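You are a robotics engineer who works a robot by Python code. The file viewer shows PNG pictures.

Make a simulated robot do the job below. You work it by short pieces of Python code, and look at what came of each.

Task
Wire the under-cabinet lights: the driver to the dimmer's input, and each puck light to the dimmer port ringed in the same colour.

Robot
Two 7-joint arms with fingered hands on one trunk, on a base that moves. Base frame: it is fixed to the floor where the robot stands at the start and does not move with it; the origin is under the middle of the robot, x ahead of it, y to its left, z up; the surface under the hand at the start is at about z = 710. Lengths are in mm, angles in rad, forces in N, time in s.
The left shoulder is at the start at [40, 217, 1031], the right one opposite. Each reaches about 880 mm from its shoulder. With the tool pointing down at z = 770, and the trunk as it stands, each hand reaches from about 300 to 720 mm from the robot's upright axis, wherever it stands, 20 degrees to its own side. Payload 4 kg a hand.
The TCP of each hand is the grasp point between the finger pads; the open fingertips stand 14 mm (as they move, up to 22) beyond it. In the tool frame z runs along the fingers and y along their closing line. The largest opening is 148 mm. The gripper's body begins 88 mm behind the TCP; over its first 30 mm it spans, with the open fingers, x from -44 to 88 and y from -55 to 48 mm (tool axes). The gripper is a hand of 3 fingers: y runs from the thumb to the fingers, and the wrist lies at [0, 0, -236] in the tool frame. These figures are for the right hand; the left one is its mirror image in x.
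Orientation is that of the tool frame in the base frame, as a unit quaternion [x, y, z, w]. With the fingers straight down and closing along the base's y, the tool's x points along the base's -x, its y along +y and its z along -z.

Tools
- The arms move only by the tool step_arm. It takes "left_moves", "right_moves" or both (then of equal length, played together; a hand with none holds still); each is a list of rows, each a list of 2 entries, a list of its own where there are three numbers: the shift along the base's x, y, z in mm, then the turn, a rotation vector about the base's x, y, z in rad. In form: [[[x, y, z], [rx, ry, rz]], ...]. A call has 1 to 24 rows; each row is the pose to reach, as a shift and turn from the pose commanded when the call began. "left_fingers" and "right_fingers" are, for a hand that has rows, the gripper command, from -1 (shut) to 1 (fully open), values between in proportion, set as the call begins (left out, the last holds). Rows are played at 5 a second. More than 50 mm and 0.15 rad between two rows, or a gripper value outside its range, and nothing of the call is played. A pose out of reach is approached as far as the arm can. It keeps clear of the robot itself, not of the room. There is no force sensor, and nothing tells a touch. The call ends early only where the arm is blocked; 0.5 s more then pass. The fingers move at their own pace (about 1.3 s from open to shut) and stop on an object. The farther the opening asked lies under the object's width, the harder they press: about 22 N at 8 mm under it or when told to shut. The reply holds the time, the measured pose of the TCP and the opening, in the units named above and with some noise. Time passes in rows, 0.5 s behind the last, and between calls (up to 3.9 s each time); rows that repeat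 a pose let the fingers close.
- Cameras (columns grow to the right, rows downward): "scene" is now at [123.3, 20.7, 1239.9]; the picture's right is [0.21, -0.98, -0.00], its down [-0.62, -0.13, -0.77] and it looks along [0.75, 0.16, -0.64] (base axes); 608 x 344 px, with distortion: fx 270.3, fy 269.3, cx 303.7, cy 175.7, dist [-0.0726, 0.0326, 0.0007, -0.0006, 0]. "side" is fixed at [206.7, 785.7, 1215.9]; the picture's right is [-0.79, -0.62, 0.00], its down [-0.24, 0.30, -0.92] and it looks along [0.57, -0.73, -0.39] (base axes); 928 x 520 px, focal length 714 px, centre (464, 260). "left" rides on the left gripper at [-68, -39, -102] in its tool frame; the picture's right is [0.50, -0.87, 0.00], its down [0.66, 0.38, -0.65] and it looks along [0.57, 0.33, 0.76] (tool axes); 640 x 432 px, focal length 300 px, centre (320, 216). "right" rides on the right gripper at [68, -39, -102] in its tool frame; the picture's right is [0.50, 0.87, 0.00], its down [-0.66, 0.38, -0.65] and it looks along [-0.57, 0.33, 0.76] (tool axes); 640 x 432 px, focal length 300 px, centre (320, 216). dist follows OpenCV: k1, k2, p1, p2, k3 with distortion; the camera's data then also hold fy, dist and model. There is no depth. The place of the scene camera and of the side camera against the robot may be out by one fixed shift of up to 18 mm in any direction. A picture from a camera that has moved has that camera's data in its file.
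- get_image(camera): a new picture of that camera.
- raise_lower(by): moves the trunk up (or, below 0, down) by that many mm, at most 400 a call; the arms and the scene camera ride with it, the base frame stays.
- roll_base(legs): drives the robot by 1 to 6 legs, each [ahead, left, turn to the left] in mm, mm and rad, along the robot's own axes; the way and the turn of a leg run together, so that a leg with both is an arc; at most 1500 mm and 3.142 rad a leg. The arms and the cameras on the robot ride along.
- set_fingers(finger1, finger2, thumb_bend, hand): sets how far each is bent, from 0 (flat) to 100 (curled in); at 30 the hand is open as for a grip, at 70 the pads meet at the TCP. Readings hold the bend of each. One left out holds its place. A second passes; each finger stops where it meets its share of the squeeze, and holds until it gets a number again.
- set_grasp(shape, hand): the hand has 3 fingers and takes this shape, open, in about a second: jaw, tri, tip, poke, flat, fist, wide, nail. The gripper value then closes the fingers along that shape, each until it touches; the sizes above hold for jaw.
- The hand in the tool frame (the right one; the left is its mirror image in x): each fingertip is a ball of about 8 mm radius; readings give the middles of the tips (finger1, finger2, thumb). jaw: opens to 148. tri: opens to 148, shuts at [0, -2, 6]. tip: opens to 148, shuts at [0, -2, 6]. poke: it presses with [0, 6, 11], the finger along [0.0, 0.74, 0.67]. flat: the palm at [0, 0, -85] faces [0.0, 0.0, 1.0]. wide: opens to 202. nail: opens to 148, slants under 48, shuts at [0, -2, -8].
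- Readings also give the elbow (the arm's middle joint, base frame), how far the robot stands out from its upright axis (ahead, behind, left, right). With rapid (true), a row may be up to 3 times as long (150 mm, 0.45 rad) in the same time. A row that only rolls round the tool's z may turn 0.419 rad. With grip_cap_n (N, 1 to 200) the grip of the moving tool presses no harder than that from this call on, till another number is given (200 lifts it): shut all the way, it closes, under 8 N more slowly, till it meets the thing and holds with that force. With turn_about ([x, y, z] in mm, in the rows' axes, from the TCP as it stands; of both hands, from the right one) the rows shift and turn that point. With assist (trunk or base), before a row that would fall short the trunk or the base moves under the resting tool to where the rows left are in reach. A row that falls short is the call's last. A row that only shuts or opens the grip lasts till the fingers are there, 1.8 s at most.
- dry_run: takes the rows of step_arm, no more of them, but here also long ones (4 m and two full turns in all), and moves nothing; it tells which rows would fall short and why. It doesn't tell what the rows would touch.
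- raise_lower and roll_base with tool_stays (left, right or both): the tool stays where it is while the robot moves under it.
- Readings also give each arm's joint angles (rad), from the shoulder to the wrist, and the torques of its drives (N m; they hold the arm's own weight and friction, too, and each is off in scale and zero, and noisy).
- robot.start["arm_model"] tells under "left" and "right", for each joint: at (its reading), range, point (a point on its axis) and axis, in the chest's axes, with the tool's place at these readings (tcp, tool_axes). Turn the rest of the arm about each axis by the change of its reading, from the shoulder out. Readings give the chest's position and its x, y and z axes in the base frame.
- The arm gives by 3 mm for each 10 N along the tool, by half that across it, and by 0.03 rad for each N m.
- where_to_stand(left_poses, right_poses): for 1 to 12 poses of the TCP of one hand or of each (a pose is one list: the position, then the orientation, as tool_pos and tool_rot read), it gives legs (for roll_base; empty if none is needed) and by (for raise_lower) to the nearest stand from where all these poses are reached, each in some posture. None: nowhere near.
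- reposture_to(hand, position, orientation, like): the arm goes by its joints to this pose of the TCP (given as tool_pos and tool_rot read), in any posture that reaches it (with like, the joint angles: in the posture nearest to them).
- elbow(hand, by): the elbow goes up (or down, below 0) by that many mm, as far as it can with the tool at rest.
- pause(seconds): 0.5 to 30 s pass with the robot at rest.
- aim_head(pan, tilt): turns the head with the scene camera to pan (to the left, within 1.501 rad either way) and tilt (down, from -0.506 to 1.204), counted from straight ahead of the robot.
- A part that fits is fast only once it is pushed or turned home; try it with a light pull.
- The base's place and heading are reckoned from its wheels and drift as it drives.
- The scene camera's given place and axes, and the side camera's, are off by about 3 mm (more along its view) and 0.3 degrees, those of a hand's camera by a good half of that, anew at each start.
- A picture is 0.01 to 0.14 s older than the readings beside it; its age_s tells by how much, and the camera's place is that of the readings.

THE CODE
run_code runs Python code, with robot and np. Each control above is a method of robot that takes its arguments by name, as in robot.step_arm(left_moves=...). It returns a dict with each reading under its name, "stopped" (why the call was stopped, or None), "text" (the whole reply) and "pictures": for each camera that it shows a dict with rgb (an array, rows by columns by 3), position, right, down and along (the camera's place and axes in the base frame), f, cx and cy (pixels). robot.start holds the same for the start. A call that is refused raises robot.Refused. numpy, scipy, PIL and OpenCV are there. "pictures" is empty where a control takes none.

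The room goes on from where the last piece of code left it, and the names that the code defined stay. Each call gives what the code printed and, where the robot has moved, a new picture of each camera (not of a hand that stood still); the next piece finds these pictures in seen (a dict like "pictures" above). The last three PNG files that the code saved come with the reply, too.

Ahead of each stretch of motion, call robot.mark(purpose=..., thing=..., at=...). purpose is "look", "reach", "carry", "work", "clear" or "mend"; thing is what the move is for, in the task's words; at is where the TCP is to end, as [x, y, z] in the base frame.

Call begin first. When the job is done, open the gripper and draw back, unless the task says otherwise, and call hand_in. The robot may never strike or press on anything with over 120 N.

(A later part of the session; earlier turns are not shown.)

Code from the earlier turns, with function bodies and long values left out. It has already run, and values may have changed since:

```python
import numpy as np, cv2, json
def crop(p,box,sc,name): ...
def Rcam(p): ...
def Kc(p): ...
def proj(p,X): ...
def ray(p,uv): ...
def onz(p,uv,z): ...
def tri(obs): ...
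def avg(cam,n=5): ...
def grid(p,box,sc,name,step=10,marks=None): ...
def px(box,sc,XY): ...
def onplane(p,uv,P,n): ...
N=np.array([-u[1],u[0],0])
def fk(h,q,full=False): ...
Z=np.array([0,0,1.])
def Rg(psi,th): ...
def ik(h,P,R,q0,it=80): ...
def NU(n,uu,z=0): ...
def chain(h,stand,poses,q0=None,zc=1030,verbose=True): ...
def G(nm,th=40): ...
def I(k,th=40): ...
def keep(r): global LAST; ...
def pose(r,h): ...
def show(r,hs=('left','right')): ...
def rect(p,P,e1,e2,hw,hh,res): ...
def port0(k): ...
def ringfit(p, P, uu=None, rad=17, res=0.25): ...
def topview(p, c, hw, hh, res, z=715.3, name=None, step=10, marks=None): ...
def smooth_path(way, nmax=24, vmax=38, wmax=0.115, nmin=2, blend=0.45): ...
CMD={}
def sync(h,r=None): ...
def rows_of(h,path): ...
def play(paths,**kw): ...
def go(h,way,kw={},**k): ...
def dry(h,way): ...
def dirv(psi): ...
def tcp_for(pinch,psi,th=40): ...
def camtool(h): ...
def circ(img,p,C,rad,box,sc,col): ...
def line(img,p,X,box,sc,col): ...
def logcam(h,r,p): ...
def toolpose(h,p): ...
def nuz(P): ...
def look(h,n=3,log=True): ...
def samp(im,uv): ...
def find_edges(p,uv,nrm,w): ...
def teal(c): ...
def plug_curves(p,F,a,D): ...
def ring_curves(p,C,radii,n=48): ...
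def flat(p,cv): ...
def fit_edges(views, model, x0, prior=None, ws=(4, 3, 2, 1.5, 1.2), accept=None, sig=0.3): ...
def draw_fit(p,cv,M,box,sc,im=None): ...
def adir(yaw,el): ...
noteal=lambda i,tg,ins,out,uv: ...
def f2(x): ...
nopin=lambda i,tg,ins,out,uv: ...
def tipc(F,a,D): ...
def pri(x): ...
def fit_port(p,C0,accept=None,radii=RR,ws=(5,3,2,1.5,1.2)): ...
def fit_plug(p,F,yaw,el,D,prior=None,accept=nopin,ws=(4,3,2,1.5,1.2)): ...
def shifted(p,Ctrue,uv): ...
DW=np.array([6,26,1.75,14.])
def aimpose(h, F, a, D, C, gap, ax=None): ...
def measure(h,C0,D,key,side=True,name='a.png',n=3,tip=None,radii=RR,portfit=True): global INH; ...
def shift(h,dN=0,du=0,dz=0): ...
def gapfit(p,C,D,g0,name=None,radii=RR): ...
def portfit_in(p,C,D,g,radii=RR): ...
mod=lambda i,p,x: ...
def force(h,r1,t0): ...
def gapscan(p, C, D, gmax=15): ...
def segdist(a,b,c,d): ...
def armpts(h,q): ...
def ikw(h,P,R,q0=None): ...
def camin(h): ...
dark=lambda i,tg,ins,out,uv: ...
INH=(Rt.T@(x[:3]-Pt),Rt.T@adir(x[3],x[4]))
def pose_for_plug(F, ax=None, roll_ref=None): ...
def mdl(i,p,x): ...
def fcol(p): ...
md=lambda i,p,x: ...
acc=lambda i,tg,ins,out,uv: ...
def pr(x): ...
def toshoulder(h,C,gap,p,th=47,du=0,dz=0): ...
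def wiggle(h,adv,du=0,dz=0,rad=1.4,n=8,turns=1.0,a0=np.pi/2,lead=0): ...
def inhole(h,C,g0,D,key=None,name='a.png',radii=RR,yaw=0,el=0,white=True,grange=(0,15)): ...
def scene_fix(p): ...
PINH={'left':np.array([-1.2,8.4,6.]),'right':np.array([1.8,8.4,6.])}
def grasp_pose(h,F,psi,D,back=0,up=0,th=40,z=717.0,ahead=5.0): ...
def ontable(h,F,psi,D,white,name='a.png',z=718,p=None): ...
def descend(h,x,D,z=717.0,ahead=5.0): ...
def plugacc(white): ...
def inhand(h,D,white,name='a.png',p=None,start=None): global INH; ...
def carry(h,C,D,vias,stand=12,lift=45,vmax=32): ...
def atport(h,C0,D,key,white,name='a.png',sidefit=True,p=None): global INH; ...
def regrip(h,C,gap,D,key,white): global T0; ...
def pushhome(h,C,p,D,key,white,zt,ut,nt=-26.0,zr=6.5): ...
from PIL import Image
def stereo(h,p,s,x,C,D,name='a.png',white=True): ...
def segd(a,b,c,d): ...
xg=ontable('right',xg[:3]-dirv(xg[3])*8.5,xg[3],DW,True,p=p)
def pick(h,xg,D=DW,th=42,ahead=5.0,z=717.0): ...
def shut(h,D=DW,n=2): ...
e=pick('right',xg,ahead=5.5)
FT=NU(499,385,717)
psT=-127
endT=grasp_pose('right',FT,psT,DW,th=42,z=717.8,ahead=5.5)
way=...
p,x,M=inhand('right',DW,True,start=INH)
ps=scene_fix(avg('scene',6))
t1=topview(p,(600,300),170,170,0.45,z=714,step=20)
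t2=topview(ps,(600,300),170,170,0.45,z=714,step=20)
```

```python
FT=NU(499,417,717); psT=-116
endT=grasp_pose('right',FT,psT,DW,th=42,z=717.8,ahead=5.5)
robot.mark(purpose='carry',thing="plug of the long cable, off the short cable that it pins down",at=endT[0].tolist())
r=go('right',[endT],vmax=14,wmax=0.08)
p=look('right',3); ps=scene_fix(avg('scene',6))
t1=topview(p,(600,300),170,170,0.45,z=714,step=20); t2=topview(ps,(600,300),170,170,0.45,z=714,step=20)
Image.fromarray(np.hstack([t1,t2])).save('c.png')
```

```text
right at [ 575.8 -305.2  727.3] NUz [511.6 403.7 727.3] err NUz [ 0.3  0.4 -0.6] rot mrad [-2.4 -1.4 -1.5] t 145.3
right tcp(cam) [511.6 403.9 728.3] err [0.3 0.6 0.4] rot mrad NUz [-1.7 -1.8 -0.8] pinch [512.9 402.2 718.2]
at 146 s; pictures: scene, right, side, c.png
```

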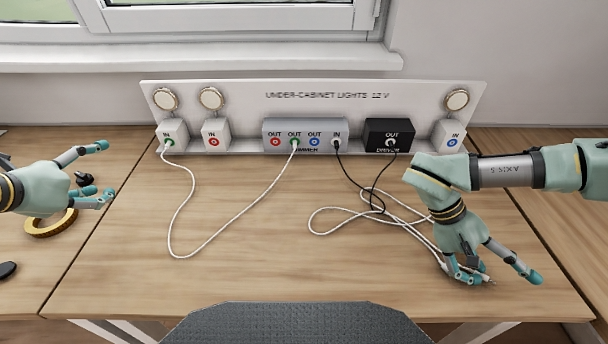

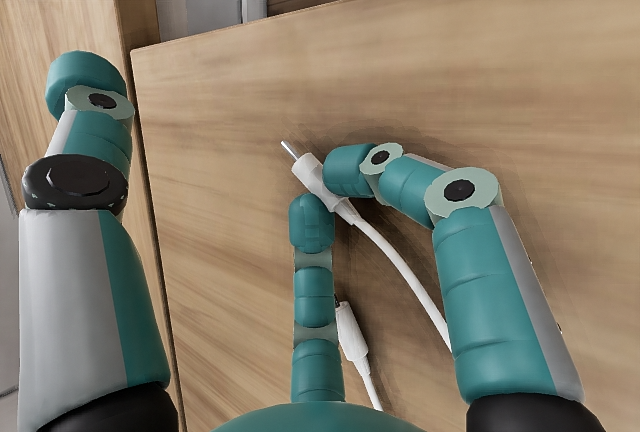

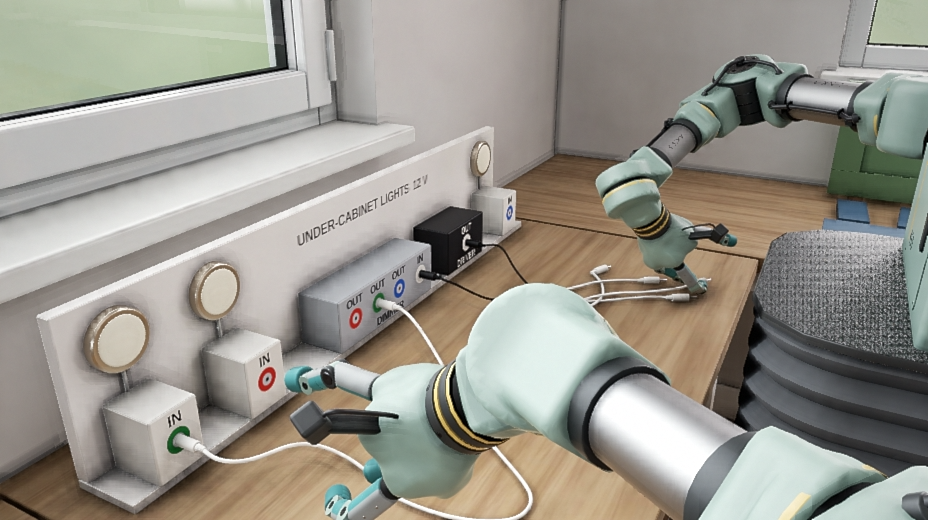

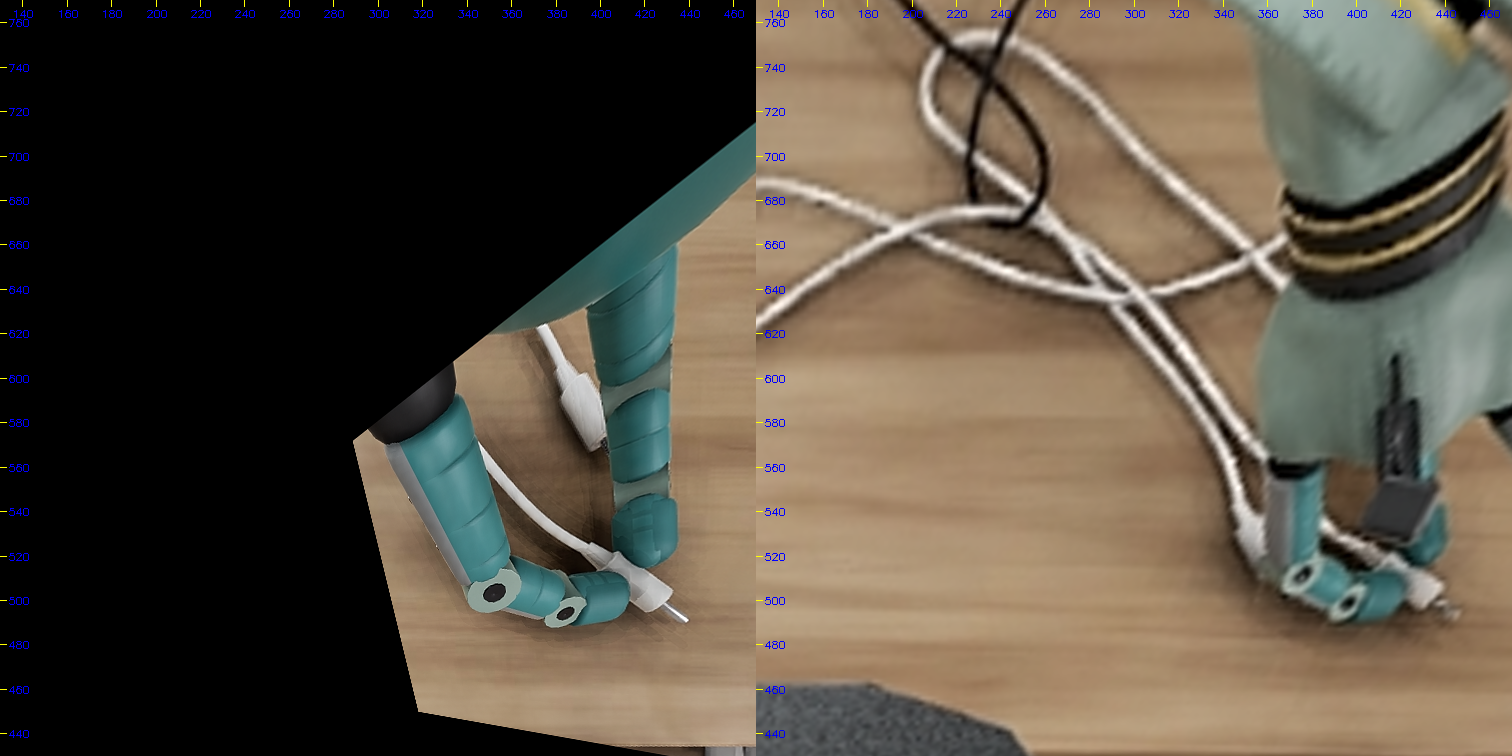

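```python
robot.mark(purpose='clear',thing="plug of the long cable",at=(CMD['right'][0]+Z*40).tolist())
r=keep(robot.set_fingers(finger1=63.5,finger2=63.5,hand='right'))
p=look('right',3); ps=scene_fix(avg('scene',6))
xB1=ontable('right',FT,psT,DW,True,p=p,name='b.png')
xA1=ontable('right',NU(574,395,717),-142,DW,True,p=p)
t1=topview(p,(600,300),170,170,0.45,z=717,step=20); t2=topview(ps,(600,300),170,170,0.45,z=714,step=20)
Image.fromarray(np.hstack([t1,t2])).save('c.png')
```

```text
right tcp(cam) [511.  403.4 729. ] err [-0.3  0.   1.1] rot mrad NUz [-2.6  0.4 -3.4] pinch [512.3 401.6 718.9]
 plug [499.2 410.6 718.3] [-127.93, -0.49] [0.13, 0.29, 0.36, 0.63, 0.81] rms 0.19 n 39
 plug [573.6 390.5 718.9] [-155.68, -2.16] [0.65, 0.27, 0.6, 0.55, 0.55] rms 0.34 n 27
at 147 s; pictures: scene, right, side, b.png, a.png, c.png
```

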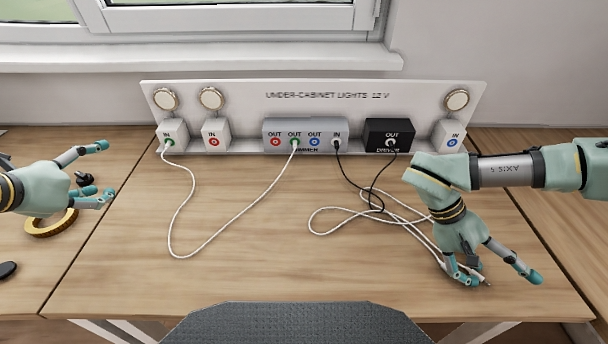

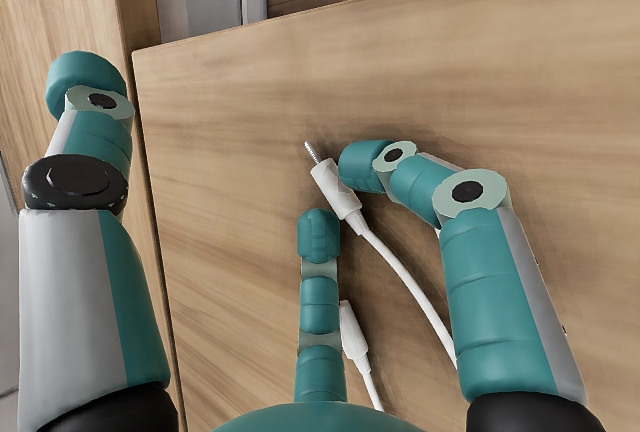

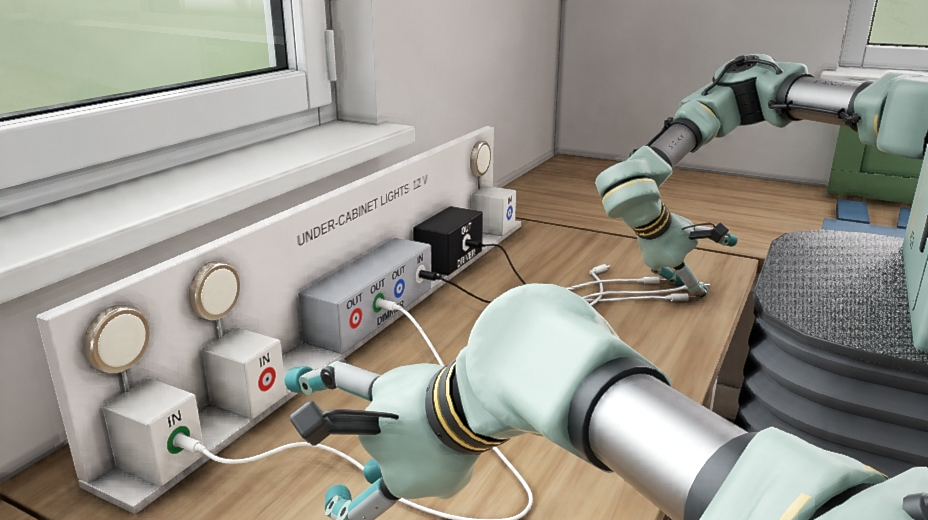

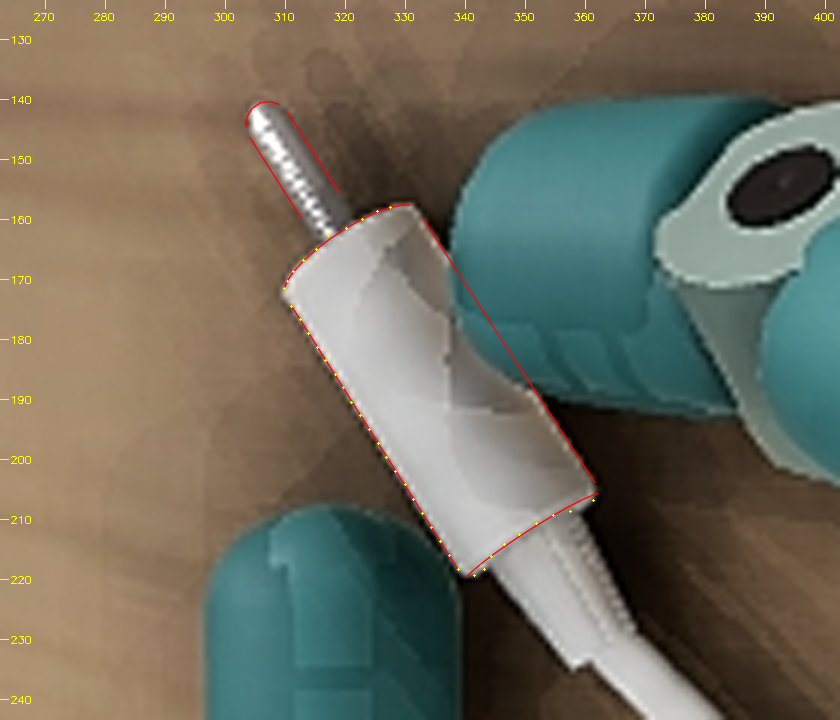

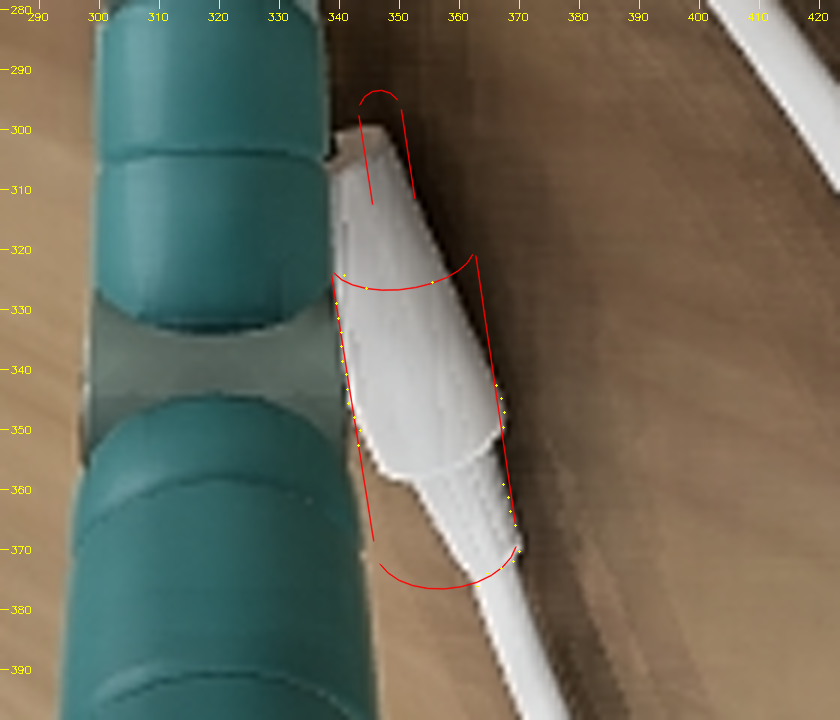

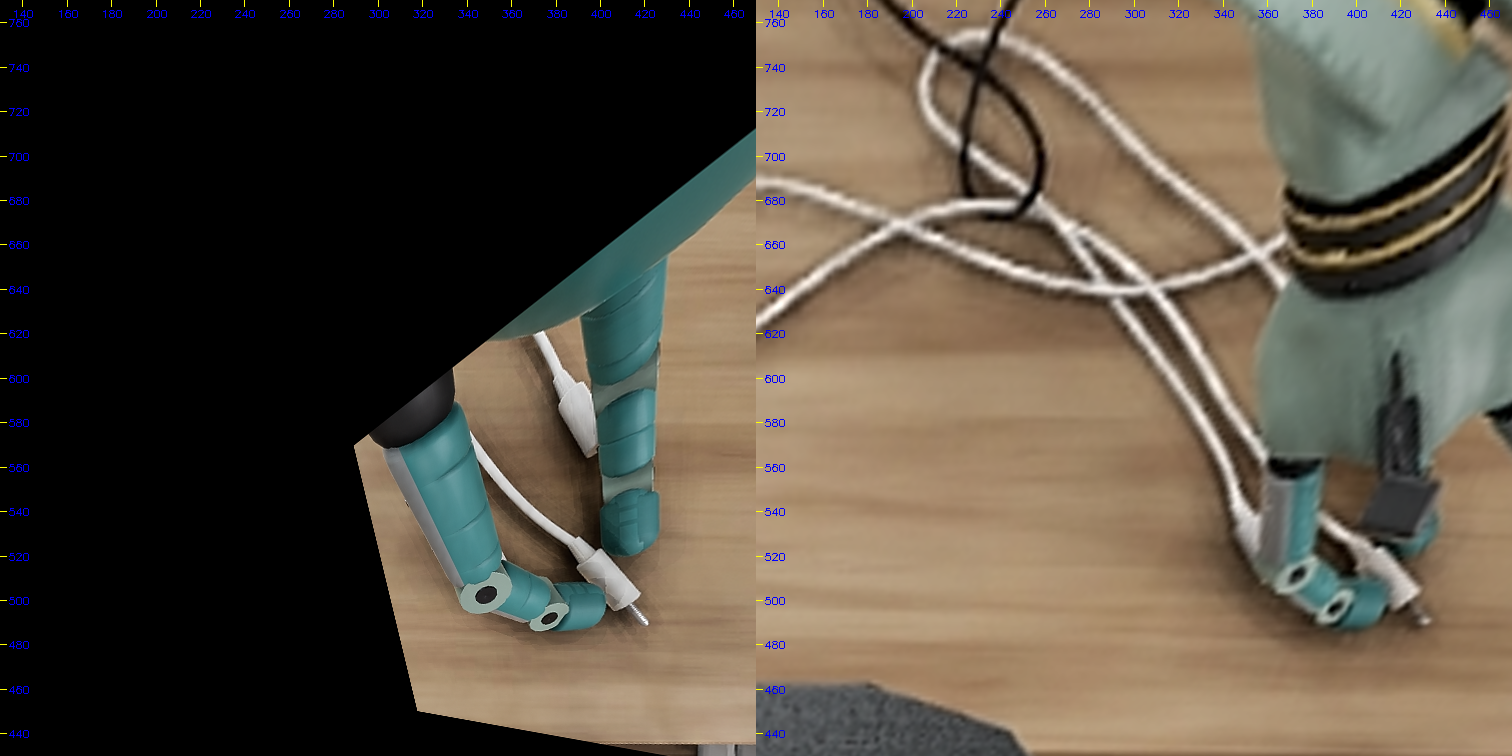

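```python
FA1=NU(570,396,717); psA1=-143
pre=grasp_pose('right',FA1,psA1,DW,34,35,th=42)
dry('right',[shift('right',0,0,35),pre,grasp_pose('right',FA1,psA1,DW,th=42)])
robot.mark(purpose='reach',thing="plug of the short cable, for the dimmer's red port",at=grasp_pose('right',FA1,psA1,DW,th=42)[0].tolist())
r=go('right',[shift('right',2,-2,42),pre],vmax=26)
p=look('right',4)
xg=ontable('right',FA1,psA1,DW,True,p=p)
ps=scene_fix(avg('scene',6))
t1=topview(p,(620,320),170,170,0.45,z=717,step=20); t2=topview(ps,(620,320),170,170,0.45,z=714,step=20)
Image.fromarray(np.hstack([t1,t2])).save('c.png')
```

```text
every row is in reach
right fingertips at the last pose, as now bent (base frame): [[639.0, -264.0, 717.0], [660.0, -290.0, 717.0], [593.0, -318.0, 782.0]]
right at [ 673.8 -257.5  762.5] NUz [616.5 374.4 762.5] err NUz [-1.4  0.5  0.4] rot mrad [-8.  -1.6  3.4] t 149.2
right tcp(cam) [617.1 375.4 762.4] err [-0.9  1.5  0.3] rot mrad NUz [-5.1  0.2  3.2] pinch [619.1 374.5 752.3]
 plug [570.1 399.8 717.4] [-139.75, 1.63] [0.14, 0.35, 0.43, 0.29, 0.5] rms 0.15 n 61
at 149 s; pictures: scene, right, side, a.png, c.png
```

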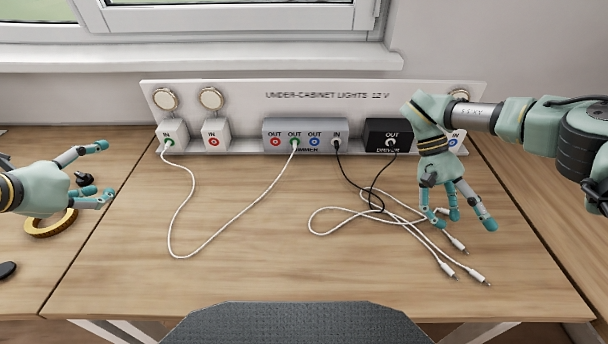

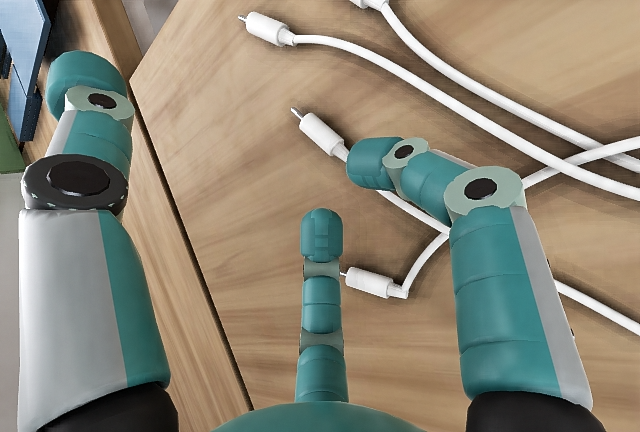

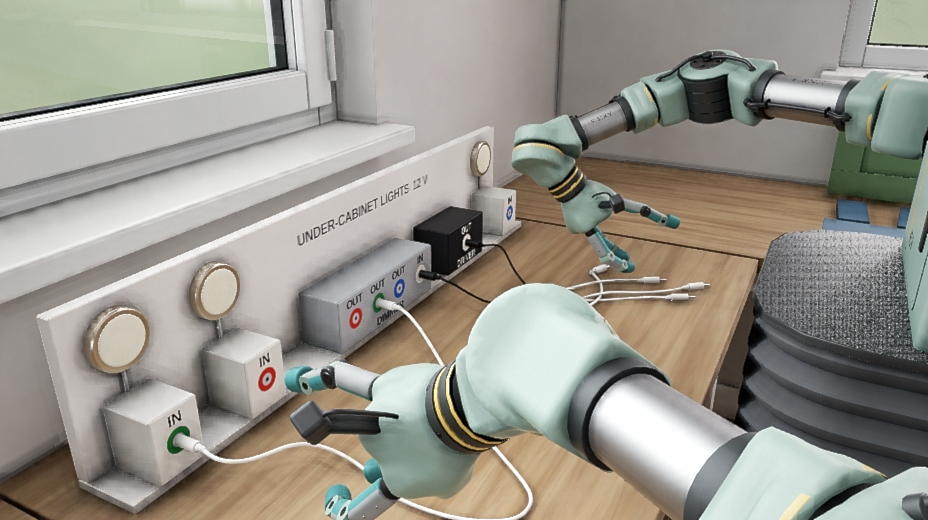

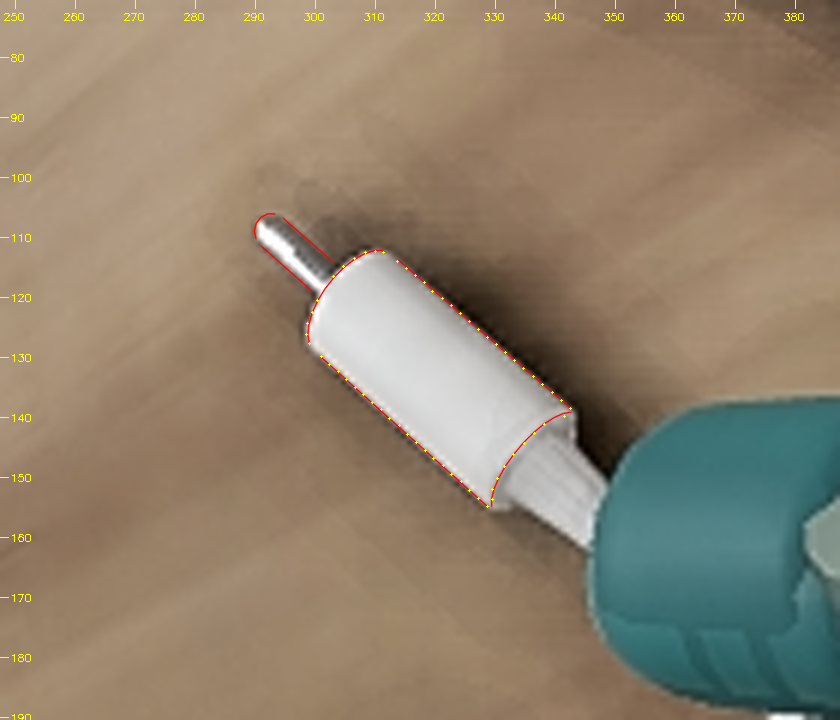

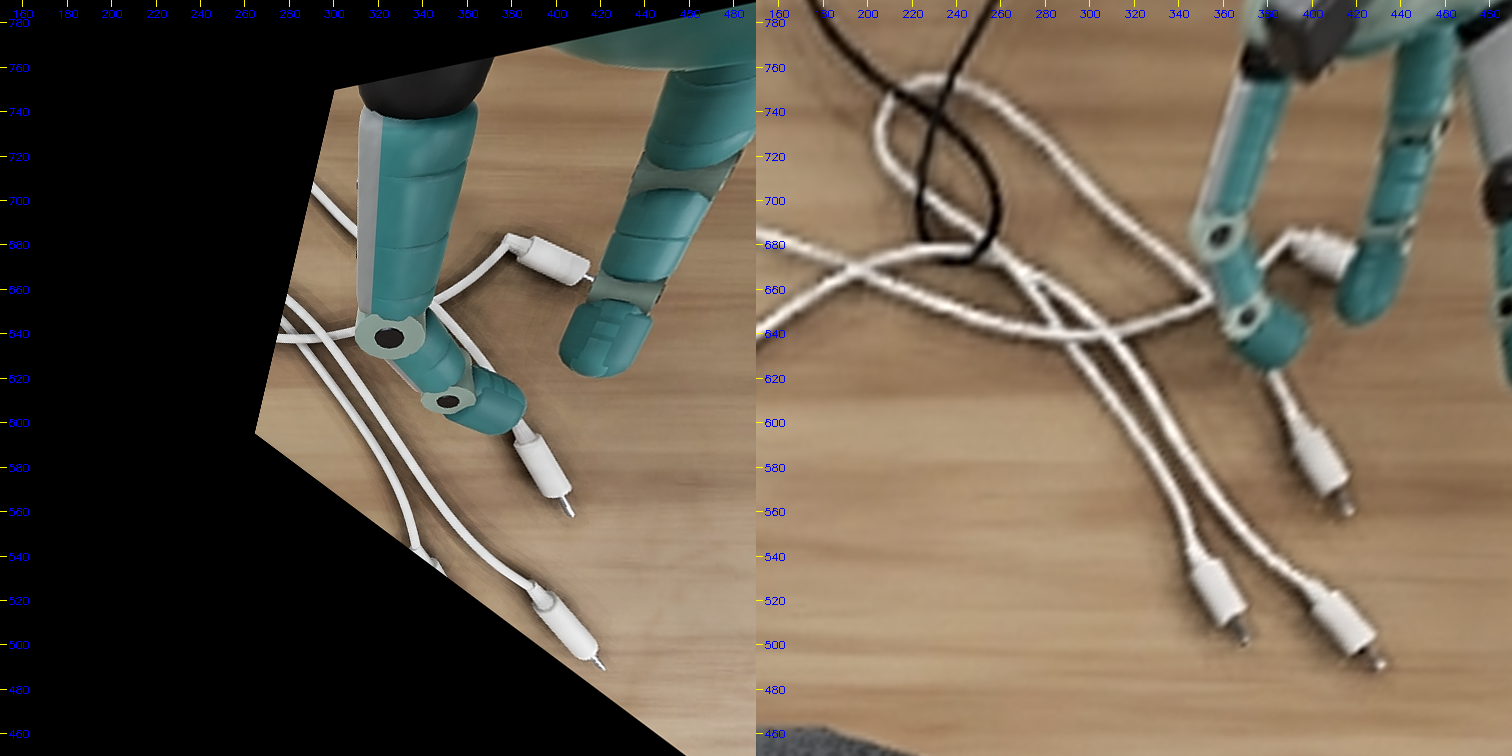

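```python
e=pick('right',xg,ahead=4.5)
if abs(e[0]+21)<2.6 and abs(e[1])<3 and e[2]<2.5: p,x,M=shut('right')
```

```text
right at [ 649.  -280.4  729.2] NUz [588.  392.5 729.2] err NUz [0.4 0.7 2.1] rot mrad [ 1.9 -2.6  0.4] t 151.0
right tcp(cam) [587.8 392.5 729.3] err [0.1 0.8 2.2] rot mrad NUz [1.6 4.4 1.9] pinch [589.7 391.4 719.3]
 pinch rel face: along -21.2 left 0.7 up 1.8
[[10.4, 6.7, 4.7], [-12.8, 7.1, 5.0]] [68.0, 67.0, 30.0]
[[10.1, 1.7, 4.7], [-11.9, 3.2, 3.9]] [70.0, 69.0, 30.0]
right tcp(cam) [587.6 393.2 726.9] err [-0.   1.4 -0.2] rot mrad NUz [2.5 0.9 1.1] pinch [589.5 392.  716.8]
 plug [568.6 404.5 721.8] dyaw 2.8 del 2.6 [0.11, 0.47, 0.48, 0.78, 0.99] rms 0.18 inhand [ -0.4 -13.1  18.5] tips behind face 21.0 above 1.8 col 313.0
at 153 s; pictures: scene, right, side, a.png
```

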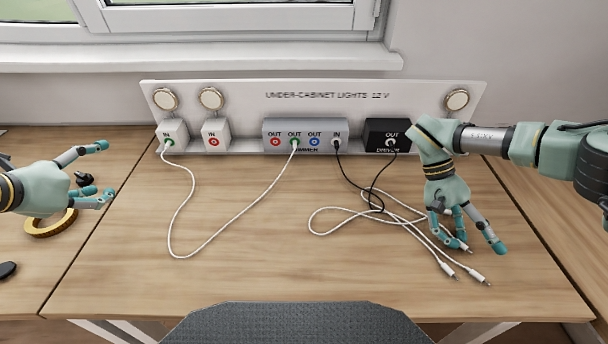

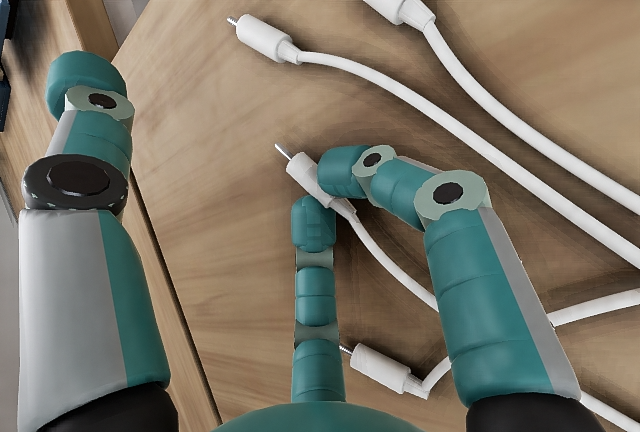

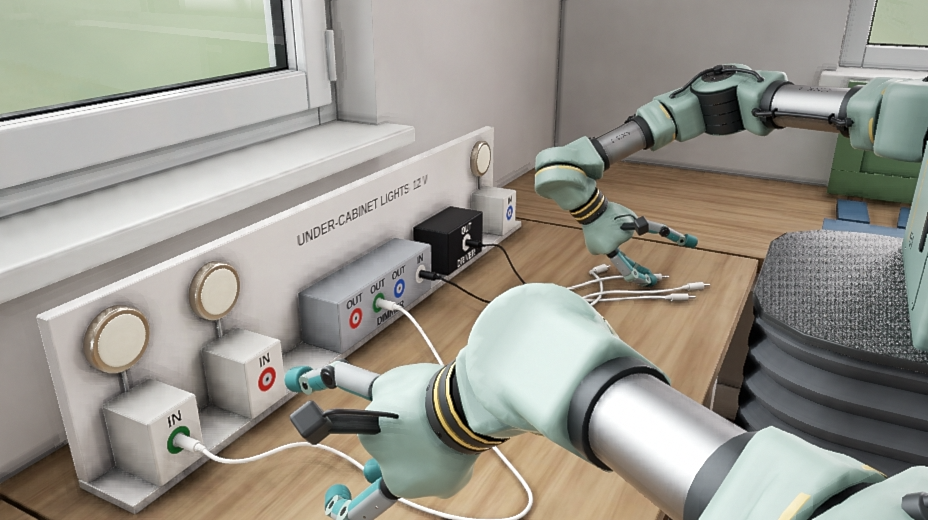

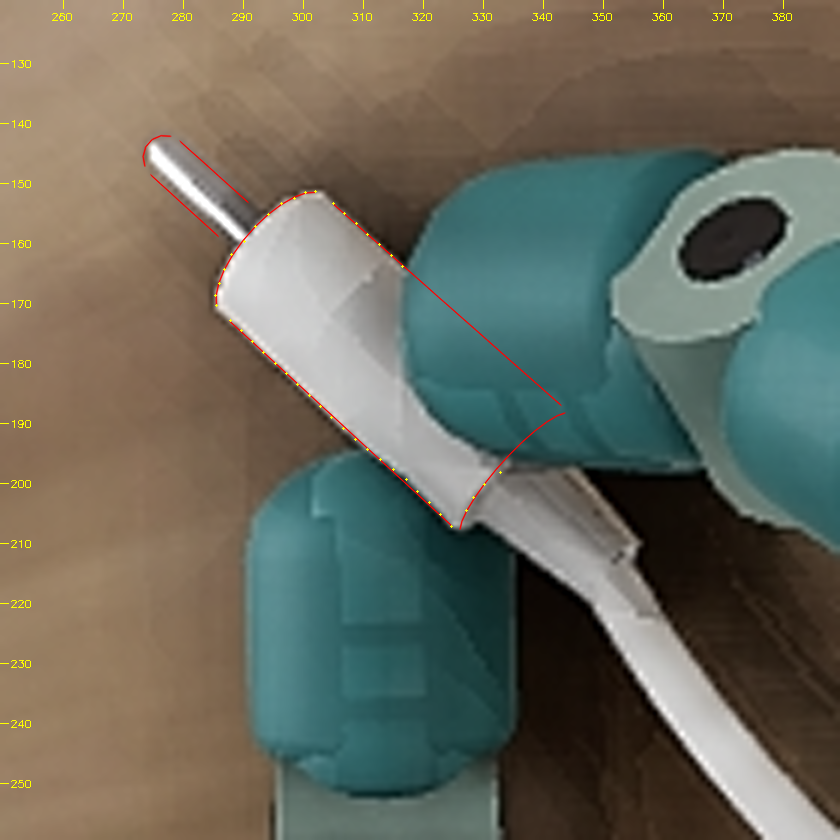

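```python
Cr=NU(885.9,-23.1,763.3)
robot.mark(purpose='carry',thing="plug of the short cable to the dimmer's red port",at=pose_for_plug(Cr-26*N)[0].tolist())
way=[(CMD['right'][0]+NU(0,3,45),CMD['right'][1]),tcp_for(NU(578,470,815),-122,42),tcp_for(NU(572,542,848),-104,42)]
dry('right',way)
r=go('right',way,vmax=26)
ps=scene_fix(avg('scene',6))
topview(ps,(650,320),260,220,0.5,z=714,step=20,name='c.png')
p,x,M=inhand('right',DW,True,start=INH)
```

```text
every row is in reach
right fingertips at the last pose, as now bent (base frame): [[649.0, -432.0, 854.0], [671.0, -436.0, 853.0], [643.0, -498.0, 913.0]]
right at [ 661.8 -432.   857.9] NUz [573.4 543.9 857.9] err NUz [ 2.3 -0.1 -0.2] rot mrad [ 1.4 -1.2 -4.3] t 155.7
right tcp(cam) [573.1 544.1 857.1] err [ 2.1  0.1 -1. ] rot mrad NUz [ 1.3  3.7 -5. ] pinch [574.1 542.  847. ]
 plug [563.9 563.5 853.2] dyaw 0.1 del 2.1 [0.2, 0.41, 0.44, 0.78, 1.08] rms 0.20 inhand [  0.3 -13.5  17.2] tips behind face 20.4 above 1.2 col 313.5
at 156 s; pictures: scene, right, side, c.png, a.png
```

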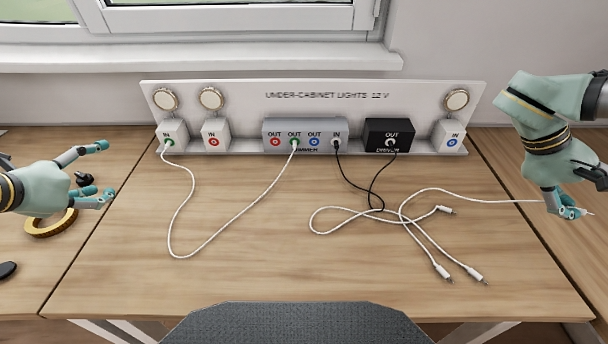

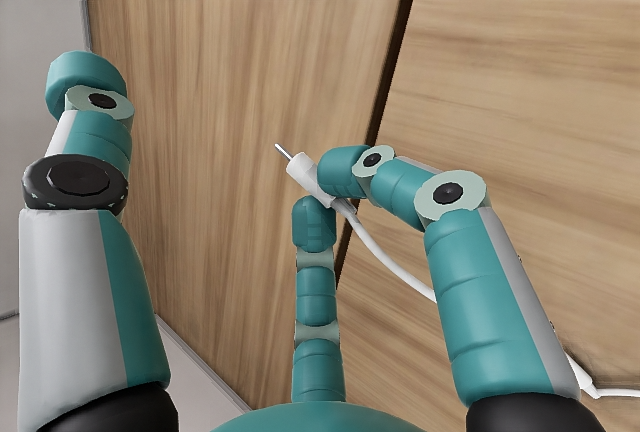

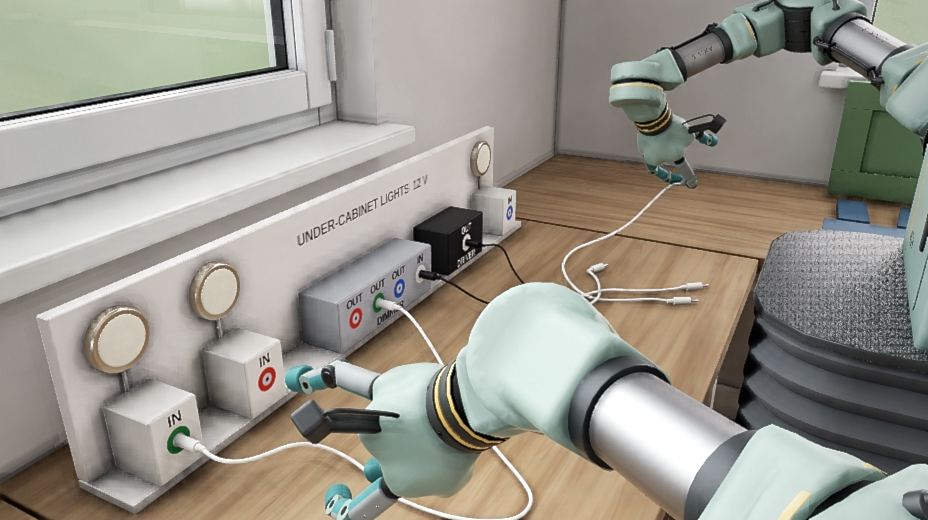

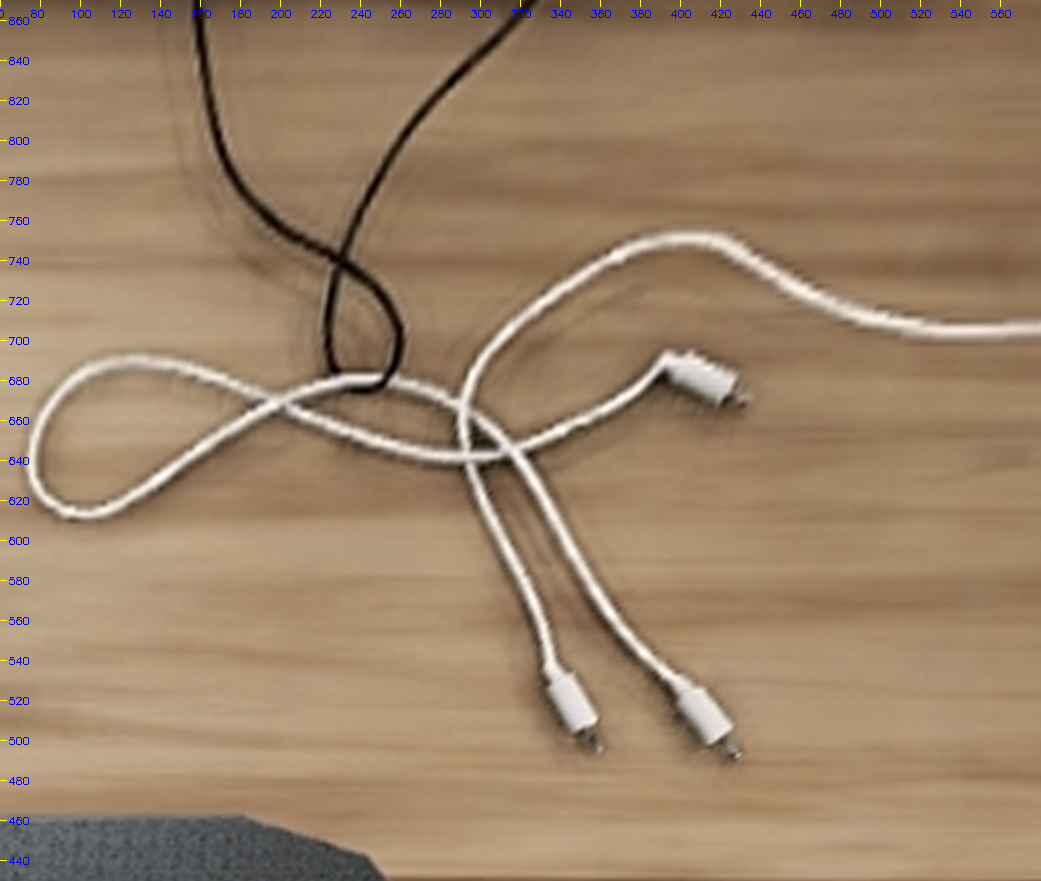

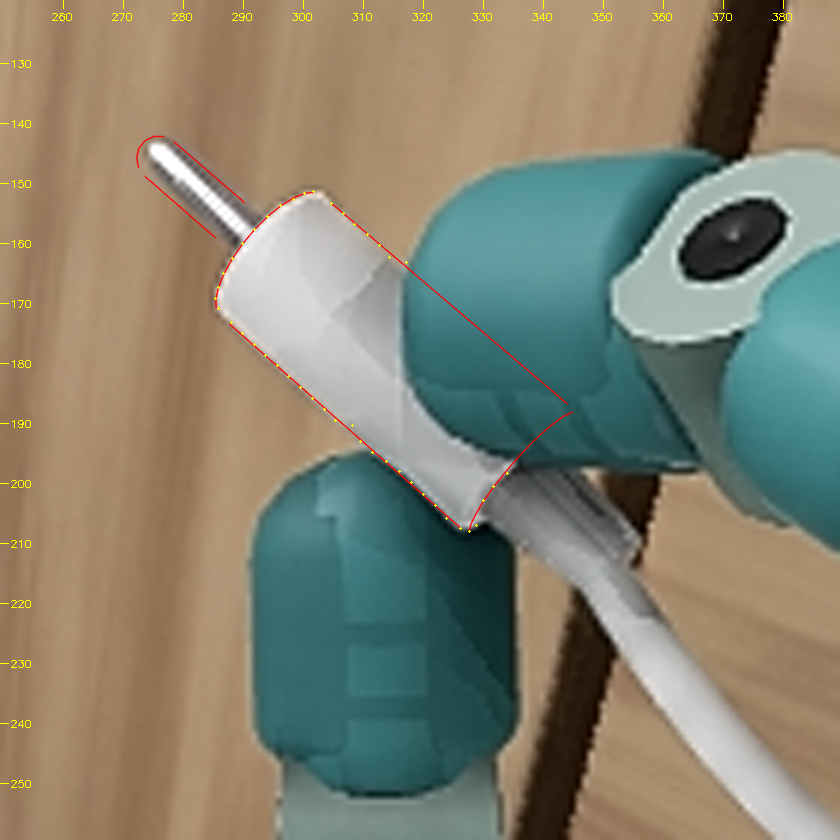

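```python
F=Cr-N*(12+DW[3]); end=pose_for_plug(F)
way=[tcp_for(NU(600,450,965),-72,42),tcp_for(NU(655,260,1010),-25,42),tcp_for(NU(735,60,900),8,42),pose_for_plug(F-N*55+Z*22),end]
pth=smooth_path([CMD['right']]+way,vmax=38,wmax=0.13); print(len(pth))
idx=np.linspace(0,len(pth)-1,min(len(pth),24)).round().astype(int)
dry('right',[pth[i] for i in idx])
X=NU(641,287,715); print([int(np.linalg.norm(q[0]-X)) for q in pth])
```

```text
24
every row is in reach
right fingertips at the last pose, as now bent (base frame): [[823.0, 165.0, 765.0], [819.0, 187.0, 765.0], [894.0, 185.0, 816.0]]
[299, 297, 297, 298, 298, 296, 293, 291, 291, 291, 290, 288, 286, 285, 287, 292, 300, 309, 319, 328, 342, 358, 367, 373]
at 156 s; pictures: scene, side
```

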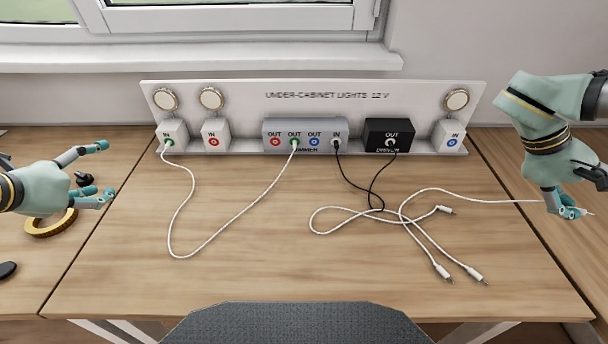

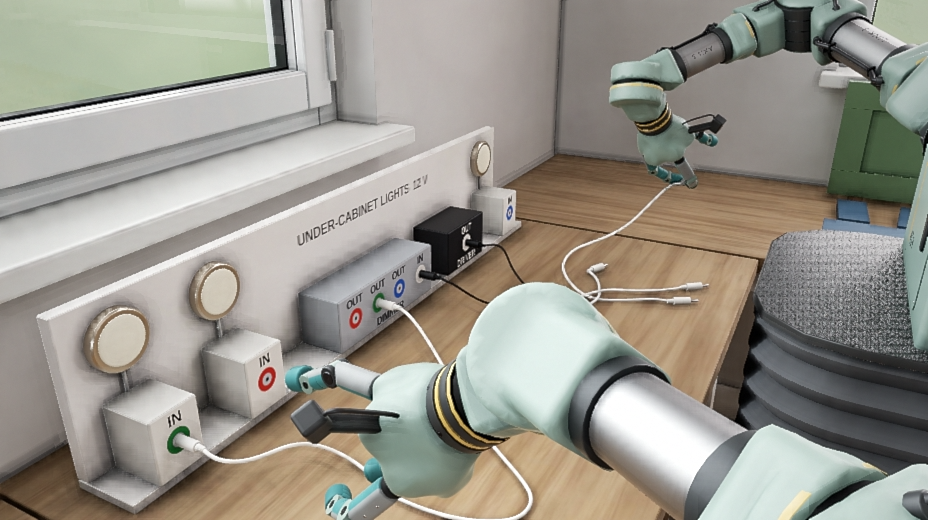

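```python
r=play({'right':pth})
p,s,x,C=atport('right',Cr,DW,'dr',True,name='b.png')
x2=stereo('right',p,s,x,C,DW)
ps=scene_fix(avg('scene',6))
topview(ps,(650,150),400,220,0.6,z=714,step=50,name='c.png');
```

```text
right at [820.5 176.1 767.8] NUz [838.8 -25.8 767.8] err NUz [-0.2 -1.4 -1.7] rot mrad [ 2.3  2.8 -2.2] t 161.0
right tcp(cam) [839.  -23.8 769.4] err [ 0.   0.6 -0.1] rot mrad NUz [ 3.5 -2.  -1.6] pinch [835.6 -24.  759.7]
 plug [859.6 -22.6 763.4] dyaw 1.7 del -0.7 [0.3, 0.36, 0.53, 0.85, 1.12] rms 0.18 inhand [  0.1 -13.4  16.8] tips behind face 20.6 above 0.3 col 314.0
 port [885.8 -21.4 765.1] [0.12, 0.14, 0.2, 0.02] rms 0.11 | mono tip-port [-12.21, -1.65, -1.9] yaw 1.6 el -0.8
 stereo tip-port [-11.68, -1.92, -2.51] yaw 0.7 el 0.3 [0.08, 0.09, 0.12, 0.48, 0.62] rms 0.20 [42, 20]
at 161 s; pictures: scene, right, side, b.png, a.png, c.png
```

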